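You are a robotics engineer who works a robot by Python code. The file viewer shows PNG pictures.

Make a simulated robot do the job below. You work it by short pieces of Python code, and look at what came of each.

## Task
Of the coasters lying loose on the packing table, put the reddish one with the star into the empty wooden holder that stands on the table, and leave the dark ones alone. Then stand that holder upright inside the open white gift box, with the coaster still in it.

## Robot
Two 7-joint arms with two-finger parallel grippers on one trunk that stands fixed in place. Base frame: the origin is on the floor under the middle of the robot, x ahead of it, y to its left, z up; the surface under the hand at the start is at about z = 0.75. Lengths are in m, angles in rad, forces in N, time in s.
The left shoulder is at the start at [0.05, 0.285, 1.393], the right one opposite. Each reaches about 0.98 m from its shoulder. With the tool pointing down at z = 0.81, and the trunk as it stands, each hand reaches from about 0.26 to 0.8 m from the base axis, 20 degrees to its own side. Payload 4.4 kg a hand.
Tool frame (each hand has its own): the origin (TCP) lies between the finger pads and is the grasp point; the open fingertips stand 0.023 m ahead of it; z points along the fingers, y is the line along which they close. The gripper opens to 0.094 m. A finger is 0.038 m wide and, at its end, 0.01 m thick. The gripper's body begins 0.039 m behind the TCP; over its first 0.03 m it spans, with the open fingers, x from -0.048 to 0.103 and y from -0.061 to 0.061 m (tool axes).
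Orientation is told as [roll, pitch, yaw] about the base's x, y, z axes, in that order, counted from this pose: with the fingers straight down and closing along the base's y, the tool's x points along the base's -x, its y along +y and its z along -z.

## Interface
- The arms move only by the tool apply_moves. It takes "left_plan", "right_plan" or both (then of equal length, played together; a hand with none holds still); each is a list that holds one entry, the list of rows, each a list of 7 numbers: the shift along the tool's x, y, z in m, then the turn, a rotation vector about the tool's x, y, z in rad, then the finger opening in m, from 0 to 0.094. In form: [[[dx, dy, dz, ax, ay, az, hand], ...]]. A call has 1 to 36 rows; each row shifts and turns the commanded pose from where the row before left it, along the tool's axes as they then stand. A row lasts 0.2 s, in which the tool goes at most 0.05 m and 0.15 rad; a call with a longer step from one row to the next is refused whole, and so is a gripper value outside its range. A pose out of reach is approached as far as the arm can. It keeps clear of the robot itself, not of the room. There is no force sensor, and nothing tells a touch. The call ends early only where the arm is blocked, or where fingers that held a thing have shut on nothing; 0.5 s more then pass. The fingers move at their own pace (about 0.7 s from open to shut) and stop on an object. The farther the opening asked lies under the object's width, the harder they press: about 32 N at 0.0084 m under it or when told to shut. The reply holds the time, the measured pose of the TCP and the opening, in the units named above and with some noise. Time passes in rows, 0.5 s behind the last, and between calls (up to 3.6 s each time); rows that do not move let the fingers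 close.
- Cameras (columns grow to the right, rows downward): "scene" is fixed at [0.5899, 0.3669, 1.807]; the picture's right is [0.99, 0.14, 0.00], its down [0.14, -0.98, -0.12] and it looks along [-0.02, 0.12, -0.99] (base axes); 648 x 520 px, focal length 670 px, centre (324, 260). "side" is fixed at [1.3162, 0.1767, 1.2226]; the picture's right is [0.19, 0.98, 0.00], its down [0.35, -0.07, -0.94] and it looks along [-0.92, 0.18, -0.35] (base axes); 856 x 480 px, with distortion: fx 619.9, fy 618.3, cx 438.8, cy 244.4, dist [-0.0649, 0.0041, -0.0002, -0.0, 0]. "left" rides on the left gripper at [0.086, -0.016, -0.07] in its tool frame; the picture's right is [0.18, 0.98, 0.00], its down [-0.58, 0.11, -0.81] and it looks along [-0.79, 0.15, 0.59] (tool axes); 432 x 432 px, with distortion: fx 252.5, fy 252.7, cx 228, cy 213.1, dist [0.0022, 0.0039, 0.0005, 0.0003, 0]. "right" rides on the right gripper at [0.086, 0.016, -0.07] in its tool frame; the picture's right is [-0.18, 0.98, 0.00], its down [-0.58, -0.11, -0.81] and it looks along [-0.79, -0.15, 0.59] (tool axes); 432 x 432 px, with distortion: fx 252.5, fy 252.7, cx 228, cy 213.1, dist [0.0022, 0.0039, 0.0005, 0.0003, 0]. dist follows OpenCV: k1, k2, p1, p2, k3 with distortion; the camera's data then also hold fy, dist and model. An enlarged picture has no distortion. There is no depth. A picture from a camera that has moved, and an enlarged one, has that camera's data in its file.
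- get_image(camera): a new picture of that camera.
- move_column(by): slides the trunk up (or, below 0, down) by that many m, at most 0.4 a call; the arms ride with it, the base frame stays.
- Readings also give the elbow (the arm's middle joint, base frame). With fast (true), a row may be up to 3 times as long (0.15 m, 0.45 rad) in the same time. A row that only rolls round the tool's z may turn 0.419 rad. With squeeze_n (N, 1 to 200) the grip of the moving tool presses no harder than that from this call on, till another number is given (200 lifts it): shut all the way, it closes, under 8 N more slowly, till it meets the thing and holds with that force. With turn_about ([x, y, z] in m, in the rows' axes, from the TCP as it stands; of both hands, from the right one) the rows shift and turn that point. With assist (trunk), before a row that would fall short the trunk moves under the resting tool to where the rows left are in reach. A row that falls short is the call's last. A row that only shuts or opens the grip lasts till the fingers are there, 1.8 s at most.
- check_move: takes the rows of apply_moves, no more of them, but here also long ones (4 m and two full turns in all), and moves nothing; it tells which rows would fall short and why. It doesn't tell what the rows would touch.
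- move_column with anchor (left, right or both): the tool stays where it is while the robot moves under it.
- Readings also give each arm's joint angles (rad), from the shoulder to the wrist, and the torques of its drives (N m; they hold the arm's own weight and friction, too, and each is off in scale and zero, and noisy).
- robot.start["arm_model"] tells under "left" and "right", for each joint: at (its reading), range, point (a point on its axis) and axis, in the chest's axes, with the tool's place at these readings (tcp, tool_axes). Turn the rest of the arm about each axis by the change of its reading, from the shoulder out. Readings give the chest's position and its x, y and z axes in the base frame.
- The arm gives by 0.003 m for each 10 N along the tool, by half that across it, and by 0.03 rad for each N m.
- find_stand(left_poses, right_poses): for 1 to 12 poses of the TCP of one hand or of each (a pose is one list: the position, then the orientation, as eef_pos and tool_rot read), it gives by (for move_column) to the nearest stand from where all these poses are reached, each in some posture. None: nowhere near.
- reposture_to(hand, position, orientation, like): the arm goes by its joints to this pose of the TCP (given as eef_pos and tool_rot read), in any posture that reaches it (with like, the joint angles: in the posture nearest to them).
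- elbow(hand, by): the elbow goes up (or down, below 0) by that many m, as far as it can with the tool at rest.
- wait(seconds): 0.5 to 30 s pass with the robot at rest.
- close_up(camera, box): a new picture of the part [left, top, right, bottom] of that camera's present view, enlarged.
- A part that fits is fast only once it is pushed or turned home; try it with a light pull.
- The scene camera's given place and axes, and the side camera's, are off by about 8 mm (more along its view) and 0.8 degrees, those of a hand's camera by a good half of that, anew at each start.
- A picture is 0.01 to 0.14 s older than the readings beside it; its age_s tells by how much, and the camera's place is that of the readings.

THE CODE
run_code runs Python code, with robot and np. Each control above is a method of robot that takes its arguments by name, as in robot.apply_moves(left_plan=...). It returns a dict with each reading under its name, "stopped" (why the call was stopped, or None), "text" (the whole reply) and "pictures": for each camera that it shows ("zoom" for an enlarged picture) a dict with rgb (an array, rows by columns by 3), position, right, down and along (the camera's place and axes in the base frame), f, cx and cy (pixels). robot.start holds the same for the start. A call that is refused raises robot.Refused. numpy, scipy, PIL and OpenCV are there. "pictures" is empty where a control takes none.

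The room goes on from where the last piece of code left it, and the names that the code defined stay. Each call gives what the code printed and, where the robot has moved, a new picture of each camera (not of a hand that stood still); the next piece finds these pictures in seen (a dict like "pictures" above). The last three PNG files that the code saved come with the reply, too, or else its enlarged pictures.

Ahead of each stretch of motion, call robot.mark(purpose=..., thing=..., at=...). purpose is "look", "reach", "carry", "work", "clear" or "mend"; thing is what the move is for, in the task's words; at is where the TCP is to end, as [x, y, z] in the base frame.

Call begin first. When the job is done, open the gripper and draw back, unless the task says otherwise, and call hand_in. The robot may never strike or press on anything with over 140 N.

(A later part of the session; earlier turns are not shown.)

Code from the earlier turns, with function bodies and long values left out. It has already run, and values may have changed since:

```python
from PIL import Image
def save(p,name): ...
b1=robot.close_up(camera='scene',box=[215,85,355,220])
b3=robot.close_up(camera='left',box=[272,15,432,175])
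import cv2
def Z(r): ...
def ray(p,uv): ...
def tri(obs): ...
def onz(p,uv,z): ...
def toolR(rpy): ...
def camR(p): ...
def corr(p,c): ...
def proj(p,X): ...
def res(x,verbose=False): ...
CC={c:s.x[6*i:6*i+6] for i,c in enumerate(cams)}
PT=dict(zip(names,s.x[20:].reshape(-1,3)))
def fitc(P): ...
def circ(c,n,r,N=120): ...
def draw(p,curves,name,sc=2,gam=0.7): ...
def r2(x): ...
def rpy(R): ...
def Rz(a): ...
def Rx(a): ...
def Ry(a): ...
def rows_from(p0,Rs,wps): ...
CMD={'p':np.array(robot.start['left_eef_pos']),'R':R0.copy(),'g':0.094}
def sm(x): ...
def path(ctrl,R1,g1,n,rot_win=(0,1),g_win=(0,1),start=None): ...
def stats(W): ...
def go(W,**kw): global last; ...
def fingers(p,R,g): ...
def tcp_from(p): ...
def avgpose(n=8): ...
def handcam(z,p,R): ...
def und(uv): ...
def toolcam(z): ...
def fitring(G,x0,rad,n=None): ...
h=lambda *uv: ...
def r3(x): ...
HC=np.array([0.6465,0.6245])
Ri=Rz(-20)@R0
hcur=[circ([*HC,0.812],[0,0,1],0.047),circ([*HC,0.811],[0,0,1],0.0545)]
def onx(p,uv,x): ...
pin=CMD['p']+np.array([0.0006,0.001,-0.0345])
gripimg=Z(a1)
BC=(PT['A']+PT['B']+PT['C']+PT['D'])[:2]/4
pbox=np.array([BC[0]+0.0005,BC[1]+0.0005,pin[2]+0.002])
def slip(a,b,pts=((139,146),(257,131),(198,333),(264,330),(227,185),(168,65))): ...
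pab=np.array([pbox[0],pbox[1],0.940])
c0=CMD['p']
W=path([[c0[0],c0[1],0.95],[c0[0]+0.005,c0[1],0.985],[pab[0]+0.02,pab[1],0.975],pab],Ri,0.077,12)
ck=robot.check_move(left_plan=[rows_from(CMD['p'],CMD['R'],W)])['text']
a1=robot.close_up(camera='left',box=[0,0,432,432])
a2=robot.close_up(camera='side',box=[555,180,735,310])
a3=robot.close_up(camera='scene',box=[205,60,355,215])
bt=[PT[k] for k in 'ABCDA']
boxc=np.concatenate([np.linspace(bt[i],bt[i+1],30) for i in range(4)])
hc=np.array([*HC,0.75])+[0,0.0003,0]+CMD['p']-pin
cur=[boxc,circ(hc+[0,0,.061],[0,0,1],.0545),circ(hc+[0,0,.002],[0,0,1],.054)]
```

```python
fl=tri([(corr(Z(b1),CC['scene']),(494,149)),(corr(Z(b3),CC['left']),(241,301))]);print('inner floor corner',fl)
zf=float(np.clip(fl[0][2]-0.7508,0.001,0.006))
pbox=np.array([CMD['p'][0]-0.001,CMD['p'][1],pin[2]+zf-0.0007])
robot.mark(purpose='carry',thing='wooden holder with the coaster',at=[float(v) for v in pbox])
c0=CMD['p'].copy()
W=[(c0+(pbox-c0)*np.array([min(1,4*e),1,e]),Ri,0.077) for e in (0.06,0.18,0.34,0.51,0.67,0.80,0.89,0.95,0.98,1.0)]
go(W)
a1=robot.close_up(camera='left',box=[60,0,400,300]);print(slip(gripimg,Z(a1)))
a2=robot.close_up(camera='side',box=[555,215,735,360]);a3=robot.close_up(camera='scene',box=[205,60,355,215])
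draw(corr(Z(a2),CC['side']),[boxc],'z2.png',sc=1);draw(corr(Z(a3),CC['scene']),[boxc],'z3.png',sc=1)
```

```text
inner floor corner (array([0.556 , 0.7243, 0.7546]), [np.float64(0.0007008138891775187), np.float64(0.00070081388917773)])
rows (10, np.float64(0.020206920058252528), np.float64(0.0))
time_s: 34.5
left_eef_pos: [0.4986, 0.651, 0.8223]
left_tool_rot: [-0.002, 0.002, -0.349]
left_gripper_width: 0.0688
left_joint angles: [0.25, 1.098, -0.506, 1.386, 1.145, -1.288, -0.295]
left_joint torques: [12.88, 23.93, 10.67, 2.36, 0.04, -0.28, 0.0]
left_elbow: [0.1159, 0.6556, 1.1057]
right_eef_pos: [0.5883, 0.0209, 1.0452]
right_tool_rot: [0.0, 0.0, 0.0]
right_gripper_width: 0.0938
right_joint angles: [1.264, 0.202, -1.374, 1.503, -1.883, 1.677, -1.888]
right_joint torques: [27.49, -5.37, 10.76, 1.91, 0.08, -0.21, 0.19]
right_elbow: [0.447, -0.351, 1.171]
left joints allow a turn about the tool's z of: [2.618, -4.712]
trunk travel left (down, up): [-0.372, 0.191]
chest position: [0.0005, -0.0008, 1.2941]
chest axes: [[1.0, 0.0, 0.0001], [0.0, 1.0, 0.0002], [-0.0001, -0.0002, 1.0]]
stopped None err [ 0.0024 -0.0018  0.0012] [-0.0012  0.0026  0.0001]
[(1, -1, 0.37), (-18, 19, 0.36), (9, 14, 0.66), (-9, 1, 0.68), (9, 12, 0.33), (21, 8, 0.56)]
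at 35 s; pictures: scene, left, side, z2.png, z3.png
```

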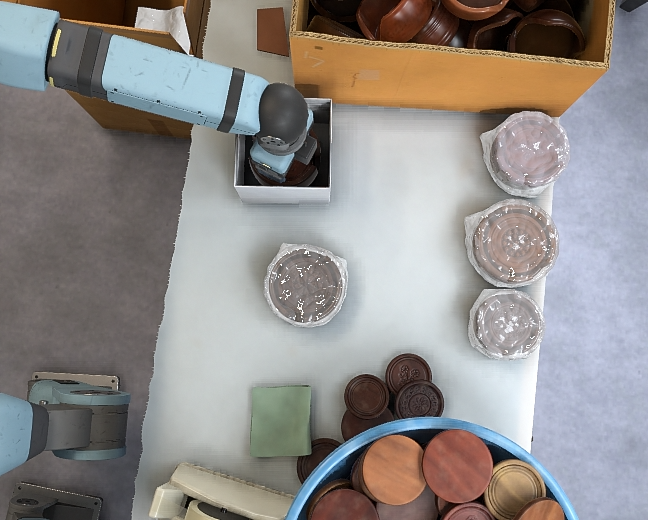

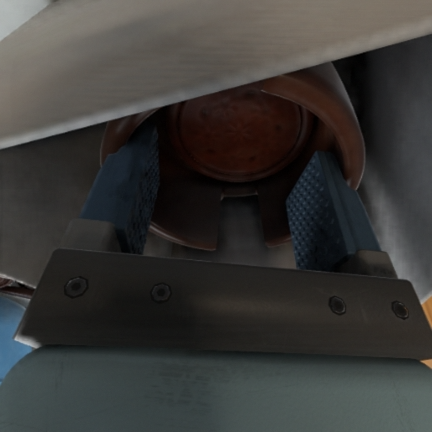

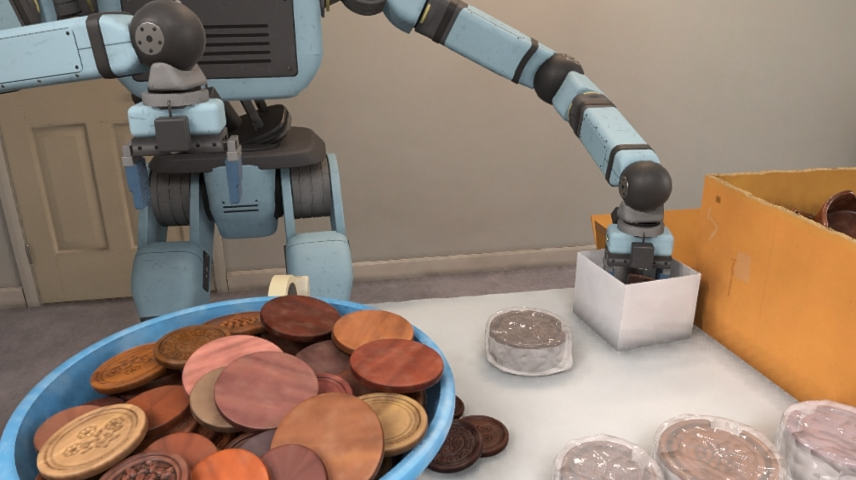

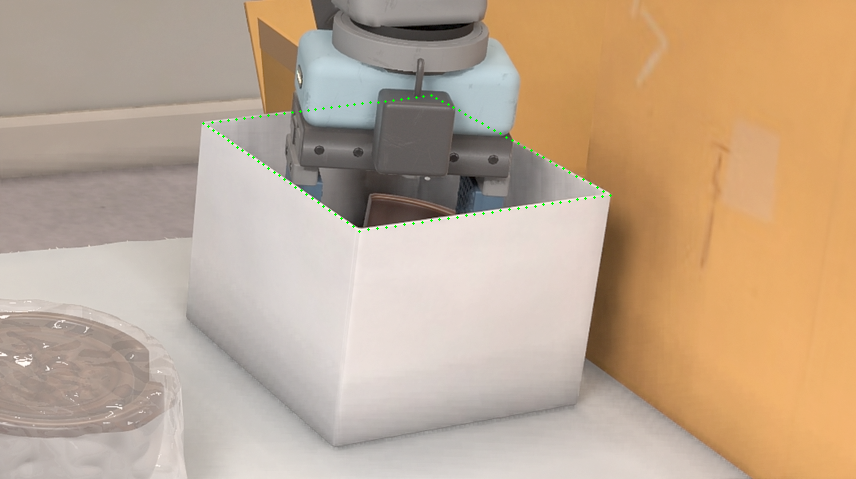

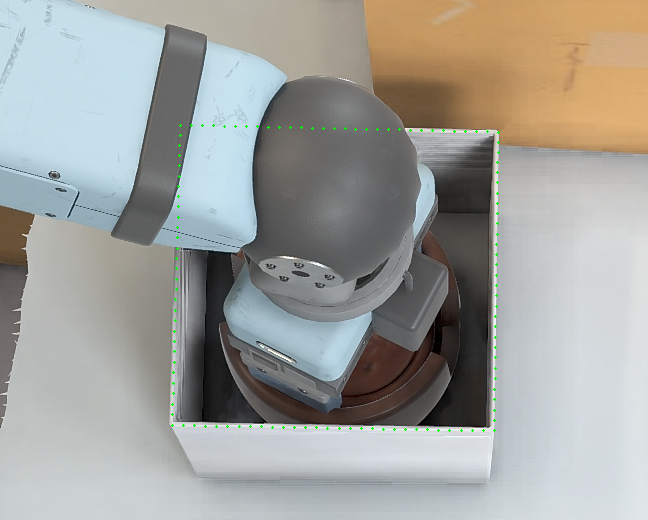

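```python
pend=np.array([0.43,0.53,0.99])
robot.mark(purpose='clear',thing='wooden holder with the coaster',at=[float(v) for v in pend])
c0=CMD['p'].copy()
W=[(c0,Ri,0.054)]+path([c0+[0,0,0.11],c0+[0,0,0.15],pend],Ri,0.094,9,g_win=(0.5,0.95),start={'p':c0,'R':Ri,'g':0.054})
for q,Q,g in W: print(q,round(g,3))
ck=robot.check_move(left_plan=[rows_from(CMD['p'],CMD['R'],W)])['text'];print(ck);assert 'every row' in ck
go(W,squeeze_n=200)
a3=robot.close_up(camera='scene',box=[215,85,355,220])
cur=[boxc,circ([*BC,0.8135],[0,0,1],.0545)]
draw(corr(Z(a3),CC['scene']),cur,'z1.png')
d=np.abs(robot.get_image(camera='scene')['pictures']['scene']['rgb'].astype(int)-robot.start['pictures']['scene']['rgb'].astype(int)).max(2)
Image.fromarray(np.clip(d*4,0,255).astype(np.uint8)).save('z3.png')
```

```text
[0.4962 0.6528 0.8211] 0.054
[0.4962 0.6528 0.8349] 0.054
[0.4961 0.6526 0.8598] 0.054
[0.4951 0.6508 0.8926] 0.054
[0.4908 0.6428 0.9289] 0.054
[0.4791 0.6211 0.9588] 0.059
[0.4631 0.5915 0.9752] 0.069
[0.4481 0.5635 0.9836] 0.079
[0.4365 0.542  0.988 ] 0.089
[0.43 0.53 0.99] 0.094
every row is in reach
rows (10, np.float64(0.038719085789939524), np.float64(0.0))
time_s: 38.9
left_eef_pos: [0.4328, 0.5291, 0.9916]
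left_tool_rot: [0.0, 0.002, -0.349]
left_gripper_width: 0.0937
left_joint angles: [0.141, 1.426, -0.41, 2.009, 1.321, -1.395, 0.152]
left_joint torques: [10.07, 23.24, 11.93, 0.78, 0.18, -0.18, -0.05]
left_elbow: [0.0799, 0.6968, 1.2284]
right_eef_pos: [0.5883, 0.0211, 1.0451]
right_tool_rot: [0.0, 0.0, 0.0]
right_gripper_width: 0.0938
right_joint angles: [1.262, 0.202, -1.374, 1.503, -1.883, 1.679, -1.888]
right_joint torques: [28.11, -3.96, 10.5, 2.66, 0.01, -0.16, 0.27]
right_elbow: [0.4477, -0.3481, 1.1697]
left joints allow a turn about the tool's z of: [3.142, -3.142]
trunk travel left (down, up): [-0.372, 0.191]
chest position: [0.0005, -0.0006, 1.2942]
chest axes: [[1.0, 0.0, 0.0001], [0.0, 1.0, 0.0], [-0.0001, 0.0, 1.0]]
stopped None err [ 0.0028 -0.0009  0.0016] [0.0007 0.0019 0.0001]
at 39 s; pictures: scene, left, side, z1.png, z3.png
```

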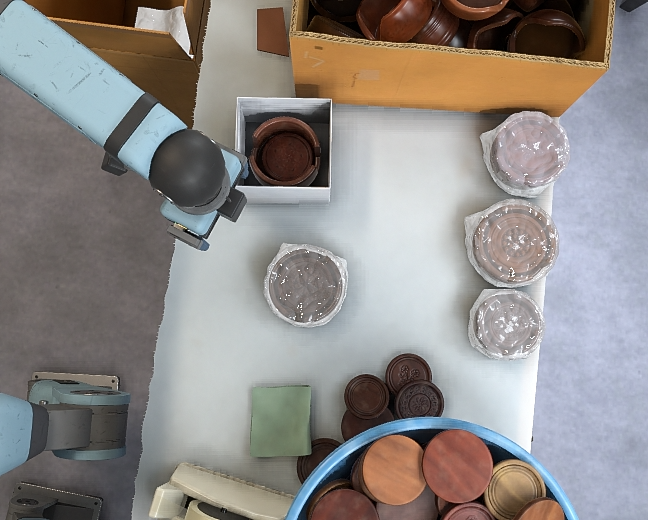

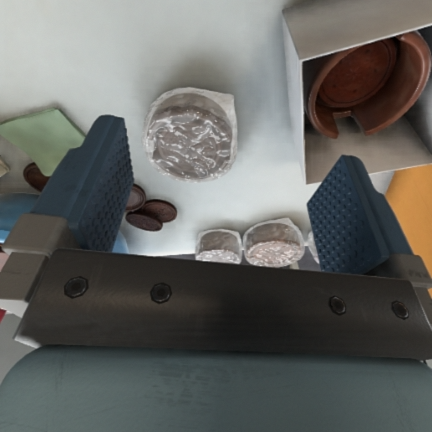

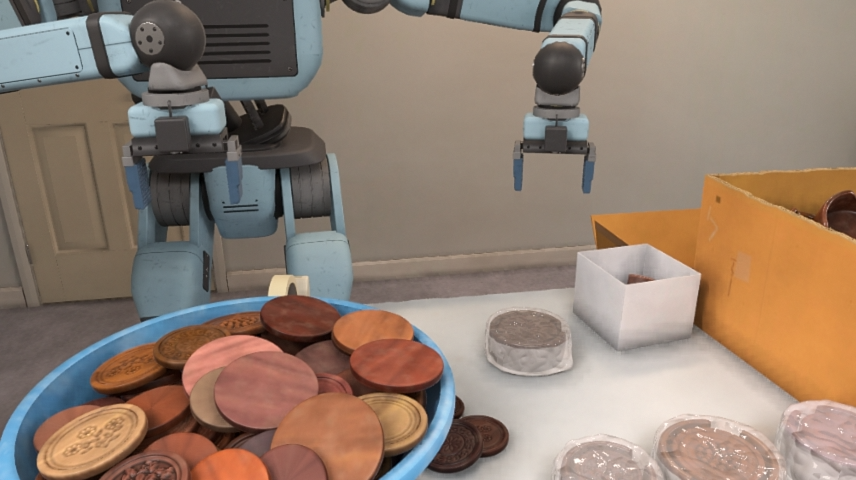

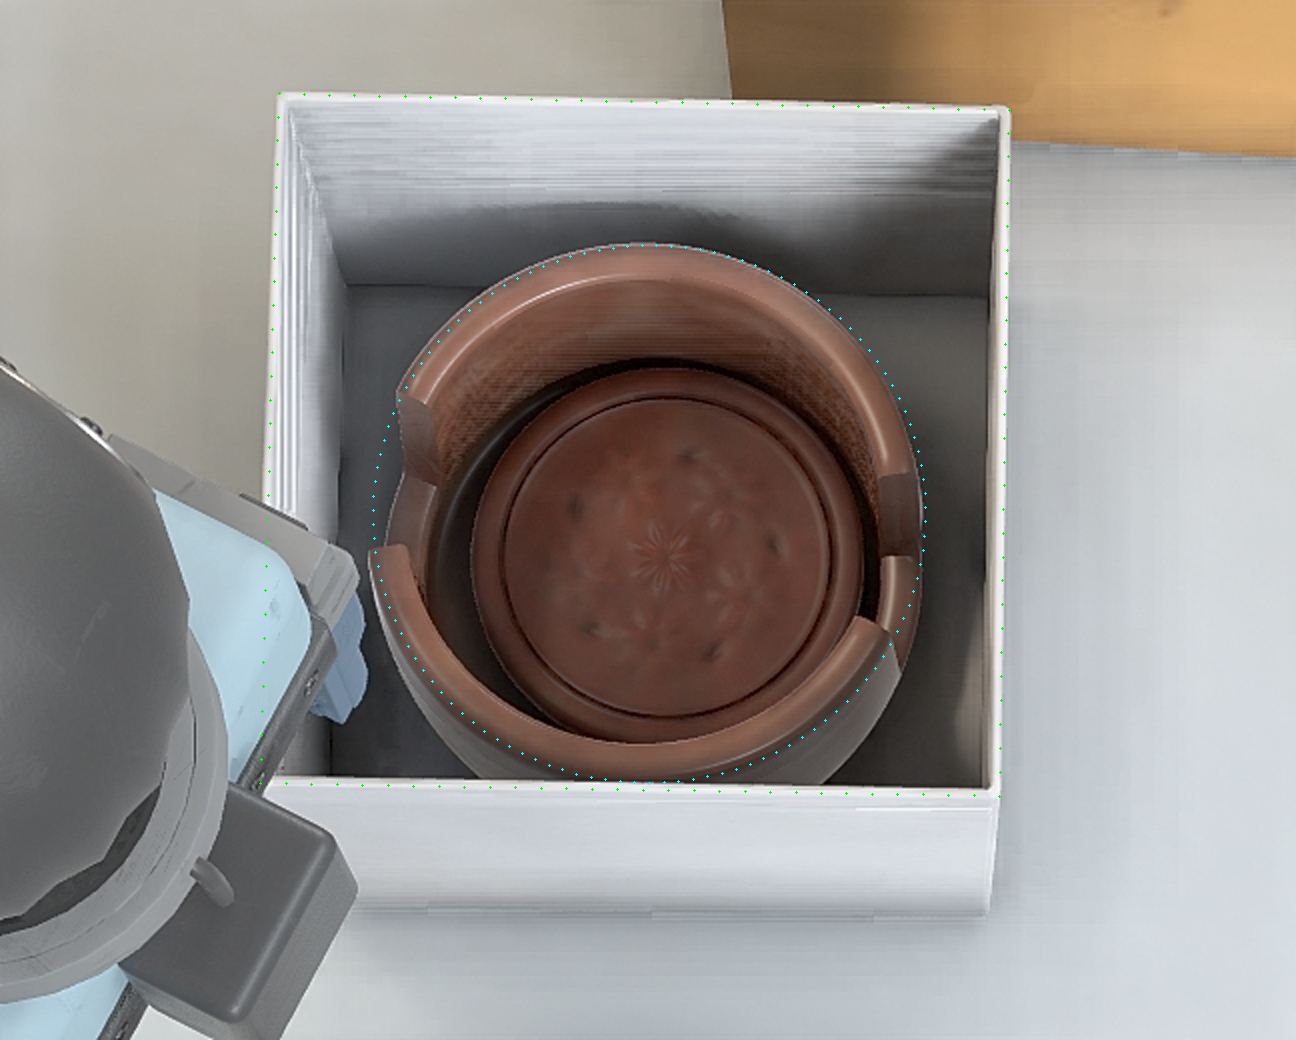

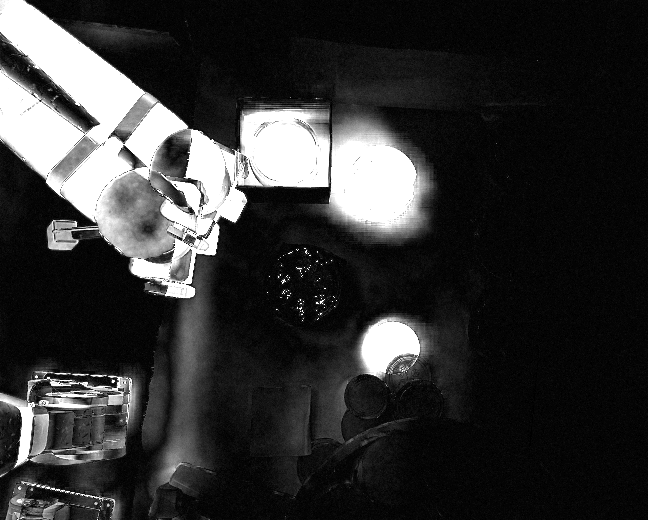

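Request:
hand_in()

```text
Handed in.
```

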